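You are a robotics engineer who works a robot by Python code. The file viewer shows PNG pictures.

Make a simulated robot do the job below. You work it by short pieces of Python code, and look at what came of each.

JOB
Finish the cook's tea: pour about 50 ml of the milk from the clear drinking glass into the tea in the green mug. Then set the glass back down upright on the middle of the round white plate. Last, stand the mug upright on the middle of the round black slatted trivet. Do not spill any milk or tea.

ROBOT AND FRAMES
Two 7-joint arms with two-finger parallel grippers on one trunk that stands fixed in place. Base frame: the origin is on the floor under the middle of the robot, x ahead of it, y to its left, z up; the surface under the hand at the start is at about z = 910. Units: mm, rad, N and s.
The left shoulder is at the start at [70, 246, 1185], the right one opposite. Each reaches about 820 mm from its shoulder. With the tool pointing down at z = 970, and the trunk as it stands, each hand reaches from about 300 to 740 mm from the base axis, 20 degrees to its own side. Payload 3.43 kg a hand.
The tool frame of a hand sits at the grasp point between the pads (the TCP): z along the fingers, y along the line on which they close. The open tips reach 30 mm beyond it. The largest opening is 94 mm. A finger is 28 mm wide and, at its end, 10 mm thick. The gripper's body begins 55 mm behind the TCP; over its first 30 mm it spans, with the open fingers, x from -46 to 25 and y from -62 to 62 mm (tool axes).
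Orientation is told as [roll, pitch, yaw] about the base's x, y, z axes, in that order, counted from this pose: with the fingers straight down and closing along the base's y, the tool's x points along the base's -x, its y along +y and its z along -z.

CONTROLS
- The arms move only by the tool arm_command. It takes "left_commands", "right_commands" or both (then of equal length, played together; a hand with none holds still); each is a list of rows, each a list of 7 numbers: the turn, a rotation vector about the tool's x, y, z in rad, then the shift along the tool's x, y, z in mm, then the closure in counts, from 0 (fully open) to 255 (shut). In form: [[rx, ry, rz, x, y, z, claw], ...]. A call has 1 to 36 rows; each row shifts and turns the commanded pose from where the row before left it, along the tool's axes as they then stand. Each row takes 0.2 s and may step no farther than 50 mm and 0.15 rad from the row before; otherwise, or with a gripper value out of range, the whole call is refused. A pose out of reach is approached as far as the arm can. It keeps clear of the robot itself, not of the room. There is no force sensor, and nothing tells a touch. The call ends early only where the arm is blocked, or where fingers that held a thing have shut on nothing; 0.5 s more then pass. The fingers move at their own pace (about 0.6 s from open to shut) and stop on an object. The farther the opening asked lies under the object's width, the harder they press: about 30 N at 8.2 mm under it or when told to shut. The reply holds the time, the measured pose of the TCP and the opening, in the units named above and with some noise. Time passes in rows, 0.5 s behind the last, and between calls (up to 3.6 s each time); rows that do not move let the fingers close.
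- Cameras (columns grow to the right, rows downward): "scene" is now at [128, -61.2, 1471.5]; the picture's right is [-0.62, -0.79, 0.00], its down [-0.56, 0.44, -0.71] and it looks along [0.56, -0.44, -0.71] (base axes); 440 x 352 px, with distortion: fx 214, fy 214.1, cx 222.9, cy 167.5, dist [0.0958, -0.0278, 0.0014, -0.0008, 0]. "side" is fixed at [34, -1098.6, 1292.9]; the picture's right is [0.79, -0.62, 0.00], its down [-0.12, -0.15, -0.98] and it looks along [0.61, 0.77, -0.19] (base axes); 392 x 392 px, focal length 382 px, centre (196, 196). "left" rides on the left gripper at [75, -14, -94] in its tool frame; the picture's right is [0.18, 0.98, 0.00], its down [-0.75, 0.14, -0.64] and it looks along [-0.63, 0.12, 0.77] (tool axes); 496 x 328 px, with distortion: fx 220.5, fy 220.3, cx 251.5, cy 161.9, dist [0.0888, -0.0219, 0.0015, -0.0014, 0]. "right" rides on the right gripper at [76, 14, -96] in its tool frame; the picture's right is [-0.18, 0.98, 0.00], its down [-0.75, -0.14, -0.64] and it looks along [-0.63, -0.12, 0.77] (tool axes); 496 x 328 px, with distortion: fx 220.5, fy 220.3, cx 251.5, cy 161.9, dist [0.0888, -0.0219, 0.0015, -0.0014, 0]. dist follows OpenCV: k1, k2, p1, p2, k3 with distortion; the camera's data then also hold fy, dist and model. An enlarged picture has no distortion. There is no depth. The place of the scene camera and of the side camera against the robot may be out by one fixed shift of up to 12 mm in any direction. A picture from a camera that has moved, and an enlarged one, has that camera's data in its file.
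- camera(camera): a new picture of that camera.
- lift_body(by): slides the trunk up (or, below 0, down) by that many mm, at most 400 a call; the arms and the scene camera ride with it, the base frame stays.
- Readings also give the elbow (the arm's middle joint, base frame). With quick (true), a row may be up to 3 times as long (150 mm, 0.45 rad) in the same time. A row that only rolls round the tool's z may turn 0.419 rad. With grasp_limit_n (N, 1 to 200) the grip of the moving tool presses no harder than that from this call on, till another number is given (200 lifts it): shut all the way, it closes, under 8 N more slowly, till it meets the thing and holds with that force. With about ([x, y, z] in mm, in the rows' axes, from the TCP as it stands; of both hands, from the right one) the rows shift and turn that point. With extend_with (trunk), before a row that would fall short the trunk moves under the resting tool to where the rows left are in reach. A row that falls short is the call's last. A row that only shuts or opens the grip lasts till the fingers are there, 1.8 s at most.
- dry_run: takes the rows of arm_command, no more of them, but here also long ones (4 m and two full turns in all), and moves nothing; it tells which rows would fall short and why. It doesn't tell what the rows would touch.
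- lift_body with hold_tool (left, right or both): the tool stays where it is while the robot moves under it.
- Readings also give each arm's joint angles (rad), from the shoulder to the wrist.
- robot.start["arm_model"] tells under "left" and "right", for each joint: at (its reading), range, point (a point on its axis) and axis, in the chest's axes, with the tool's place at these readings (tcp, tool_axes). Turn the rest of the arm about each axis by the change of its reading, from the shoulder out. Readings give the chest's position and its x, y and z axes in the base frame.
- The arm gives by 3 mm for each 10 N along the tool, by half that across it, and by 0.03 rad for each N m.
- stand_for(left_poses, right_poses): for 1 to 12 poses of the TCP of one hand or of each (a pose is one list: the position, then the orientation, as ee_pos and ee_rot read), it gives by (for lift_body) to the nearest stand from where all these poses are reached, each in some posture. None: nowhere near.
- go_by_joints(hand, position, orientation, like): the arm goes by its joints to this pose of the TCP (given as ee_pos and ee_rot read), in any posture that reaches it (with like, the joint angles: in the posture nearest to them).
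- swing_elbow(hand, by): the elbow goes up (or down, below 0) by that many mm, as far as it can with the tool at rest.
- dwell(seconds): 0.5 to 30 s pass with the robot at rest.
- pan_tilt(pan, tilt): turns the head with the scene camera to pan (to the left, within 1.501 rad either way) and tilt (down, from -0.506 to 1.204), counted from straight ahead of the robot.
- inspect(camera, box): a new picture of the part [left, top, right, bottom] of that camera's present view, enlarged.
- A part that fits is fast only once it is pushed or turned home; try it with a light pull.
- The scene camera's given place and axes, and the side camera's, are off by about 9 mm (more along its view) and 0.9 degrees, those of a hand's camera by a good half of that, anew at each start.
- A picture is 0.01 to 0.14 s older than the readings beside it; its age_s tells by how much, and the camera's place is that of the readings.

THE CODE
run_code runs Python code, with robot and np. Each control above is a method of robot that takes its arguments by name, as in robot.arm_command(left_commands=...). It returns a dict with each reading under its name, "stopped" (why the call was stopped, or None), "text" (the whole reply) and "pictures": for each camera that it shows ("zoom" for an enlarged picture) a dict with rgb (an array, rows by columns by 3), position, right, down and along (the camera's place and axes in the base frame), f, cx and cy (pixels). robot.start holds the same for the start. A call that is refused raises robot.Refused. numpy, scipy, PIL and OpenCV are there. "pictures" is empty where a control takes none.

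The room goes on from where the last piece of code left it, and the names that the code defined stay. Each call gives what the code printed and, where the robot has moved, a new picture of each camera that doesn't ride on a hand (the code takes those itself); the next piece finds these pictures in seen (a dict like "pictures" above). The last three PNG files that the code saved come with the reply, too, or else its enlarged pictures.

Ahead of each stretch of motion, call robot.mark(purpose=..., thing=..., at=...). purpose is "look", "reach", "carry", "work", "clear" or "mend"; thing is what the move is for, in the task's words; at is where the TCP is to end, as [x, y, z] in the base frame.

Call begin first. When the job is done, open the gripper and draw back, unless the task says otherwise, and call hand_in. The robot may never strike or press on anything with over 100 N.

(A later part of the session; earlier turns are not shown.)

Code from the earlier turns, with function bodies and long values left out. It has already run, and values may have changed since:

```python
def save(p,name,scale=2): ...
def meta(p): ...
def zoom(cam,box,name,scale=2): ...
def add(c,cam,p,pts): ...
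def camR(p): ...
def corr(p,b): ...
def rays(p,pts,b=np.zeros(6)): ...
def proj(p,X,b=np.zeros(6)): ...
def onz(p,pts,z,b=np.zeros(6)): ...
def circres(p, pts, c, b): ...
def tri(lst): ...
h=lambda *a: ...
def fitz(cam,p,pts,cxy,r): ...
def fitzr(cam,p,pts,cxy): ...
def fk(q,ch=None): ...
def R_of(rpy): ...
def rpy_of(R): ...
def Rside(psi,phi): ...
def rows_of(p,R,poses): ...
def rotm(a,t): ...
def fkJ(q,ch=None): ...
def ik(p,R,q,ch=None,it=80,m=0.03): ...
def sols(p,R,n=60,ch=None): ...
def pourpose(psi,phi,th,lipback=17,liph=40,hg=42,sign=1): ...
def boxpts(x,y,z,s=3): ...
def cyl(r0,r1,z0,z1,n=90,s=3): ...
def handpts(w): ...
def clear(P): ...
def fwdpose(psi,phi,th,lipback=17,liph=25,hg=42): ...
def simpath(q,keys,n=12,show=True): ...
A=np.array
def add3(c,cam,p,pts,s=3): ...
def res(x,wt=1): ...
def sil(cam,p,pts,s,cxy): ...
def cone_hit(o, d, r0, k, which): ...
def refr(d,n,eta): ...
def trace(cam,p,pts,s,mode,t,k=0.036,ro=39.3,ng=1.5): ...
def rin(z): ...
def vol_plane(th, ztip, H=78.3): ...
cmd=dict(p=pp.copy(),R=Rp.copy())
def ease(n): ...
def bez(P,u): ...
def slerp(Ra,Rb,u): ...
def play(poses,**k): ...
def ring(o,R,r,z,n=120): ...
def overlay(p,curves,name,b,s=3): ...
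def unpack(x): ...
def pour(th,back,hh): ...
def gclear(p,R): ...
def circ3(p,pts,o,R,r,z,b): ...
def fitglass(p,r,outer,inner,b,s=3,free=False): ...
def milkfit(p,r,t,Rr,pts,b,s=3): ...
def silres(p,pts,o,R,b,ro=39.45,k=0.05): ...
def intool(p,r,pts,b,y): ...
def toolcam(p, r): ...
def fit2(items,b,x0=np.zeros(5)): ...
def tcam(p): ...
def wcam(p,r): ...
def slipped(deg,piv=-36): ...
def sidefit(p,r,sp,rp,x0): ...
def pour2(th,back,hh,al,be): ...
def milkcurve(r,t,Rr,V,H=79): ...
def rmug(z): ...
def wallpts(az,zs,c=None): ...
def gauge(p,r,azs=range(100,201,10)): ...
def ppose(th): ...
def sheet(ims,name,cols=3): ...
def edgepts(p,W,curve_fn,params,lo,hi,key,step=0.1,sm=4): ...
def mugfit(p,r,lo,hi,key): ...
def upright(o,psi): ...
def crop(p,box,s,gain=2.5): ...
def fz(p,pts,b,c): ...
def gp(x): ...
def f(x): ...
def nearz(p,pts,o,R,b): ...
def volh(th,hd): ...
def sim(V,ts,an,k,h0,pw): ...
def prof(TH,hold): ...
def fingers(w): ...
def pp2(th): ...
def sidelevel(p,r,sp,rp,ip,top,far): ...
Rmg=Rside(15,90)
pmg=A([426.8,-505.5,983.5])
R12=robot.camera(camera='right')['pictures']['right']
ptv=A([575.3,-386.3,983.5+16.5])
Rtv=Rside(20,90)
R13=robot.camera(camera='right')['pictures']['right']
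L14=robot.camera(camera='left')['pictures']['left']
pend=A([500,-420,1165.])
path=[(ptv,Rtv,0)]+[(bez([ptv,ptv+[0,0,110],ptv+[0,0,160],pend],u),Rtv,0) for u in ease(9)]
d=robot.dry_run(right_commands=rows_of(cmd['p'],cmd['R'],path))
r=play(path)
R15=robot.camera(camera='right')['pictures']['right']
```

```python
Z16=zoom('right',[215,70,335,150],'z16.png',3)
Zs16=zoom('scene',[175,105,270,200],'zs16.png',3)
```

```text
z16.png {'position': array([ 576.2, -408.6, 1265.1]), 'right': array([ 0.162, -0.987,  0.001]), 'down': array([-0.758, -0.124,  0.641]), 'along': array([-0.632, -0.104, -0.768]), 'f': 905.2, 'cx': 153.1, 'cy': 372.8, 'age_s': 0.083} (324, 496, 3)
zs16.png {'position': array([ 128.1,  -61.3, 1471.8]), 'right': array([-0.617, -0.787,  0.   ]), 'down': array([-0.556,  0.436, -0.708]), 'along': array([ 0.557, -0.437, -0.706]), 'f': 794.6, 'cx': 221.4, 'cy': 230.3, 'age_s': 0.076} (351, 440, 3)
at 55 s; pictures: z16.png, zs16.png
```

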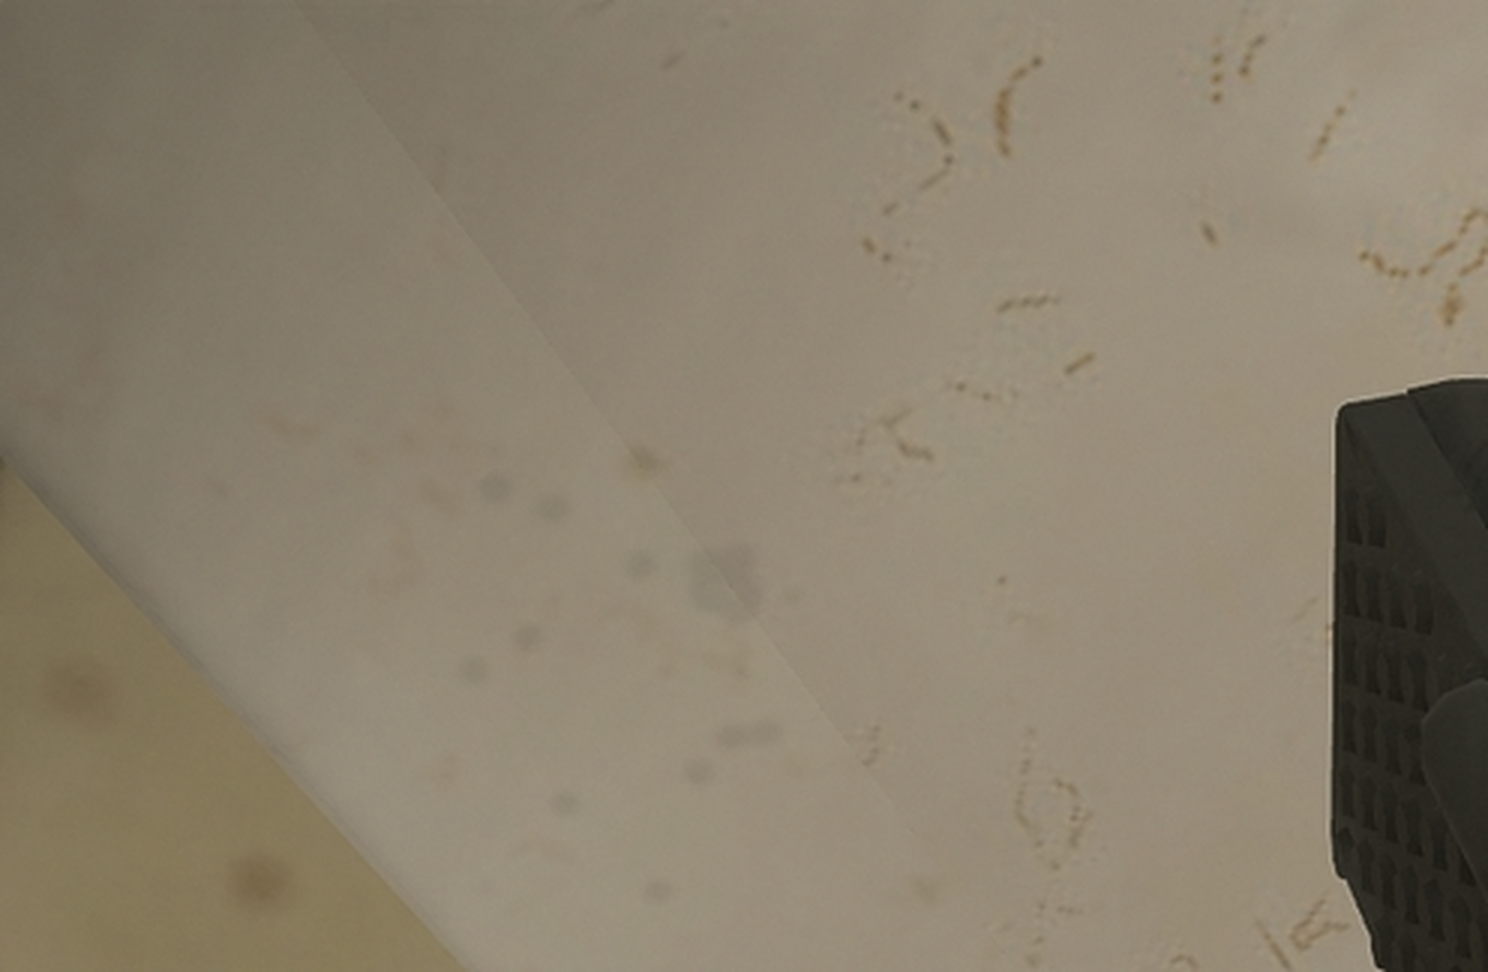

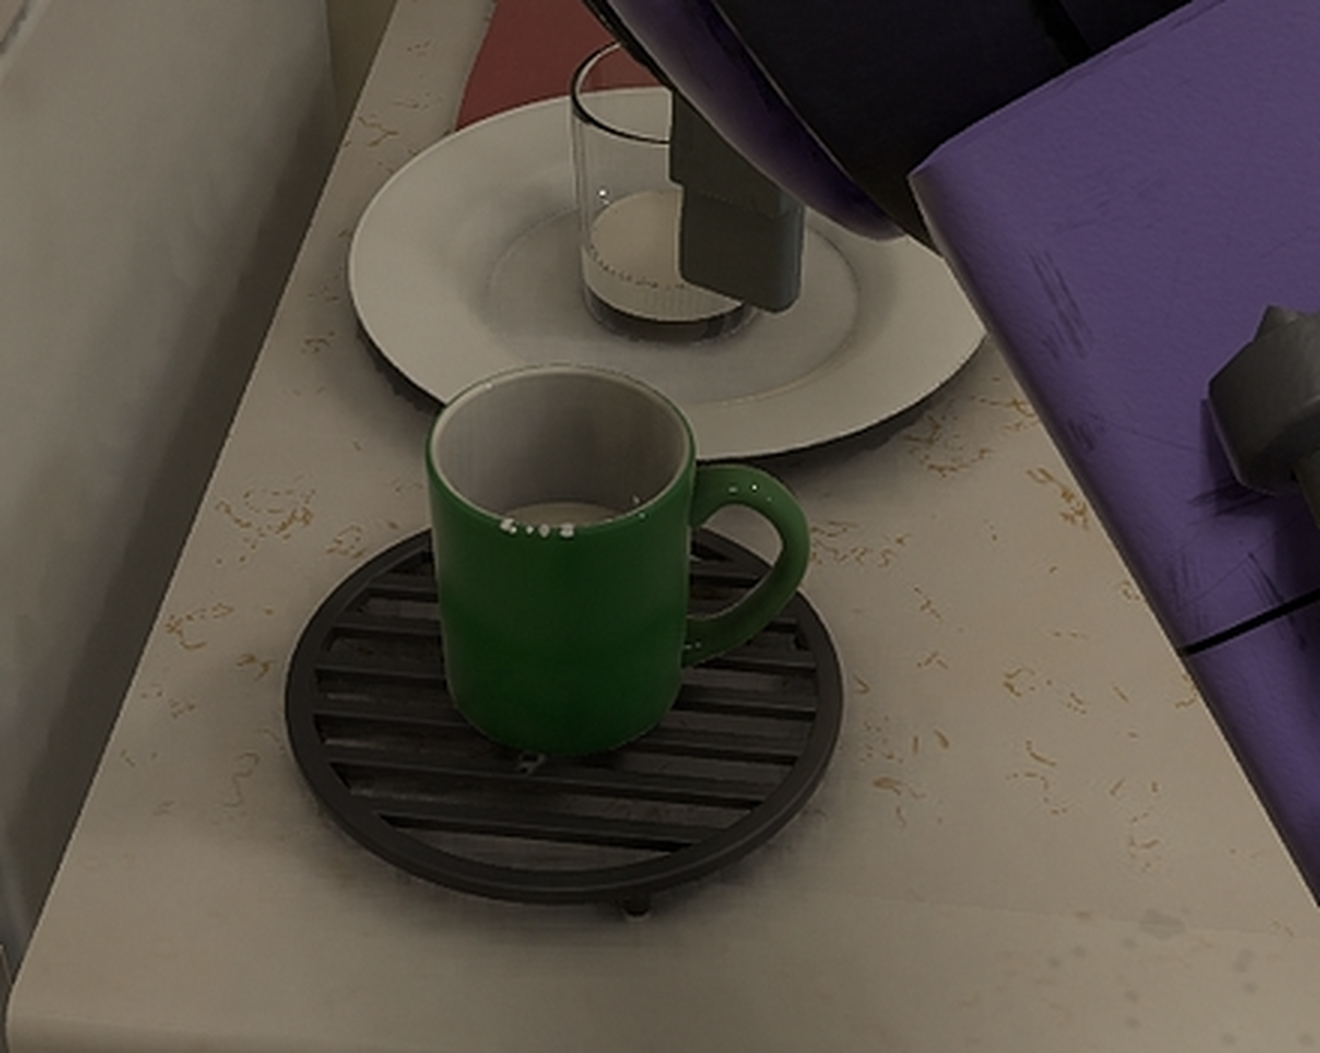

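Request:
hand_in()

```text
Handed in.
```

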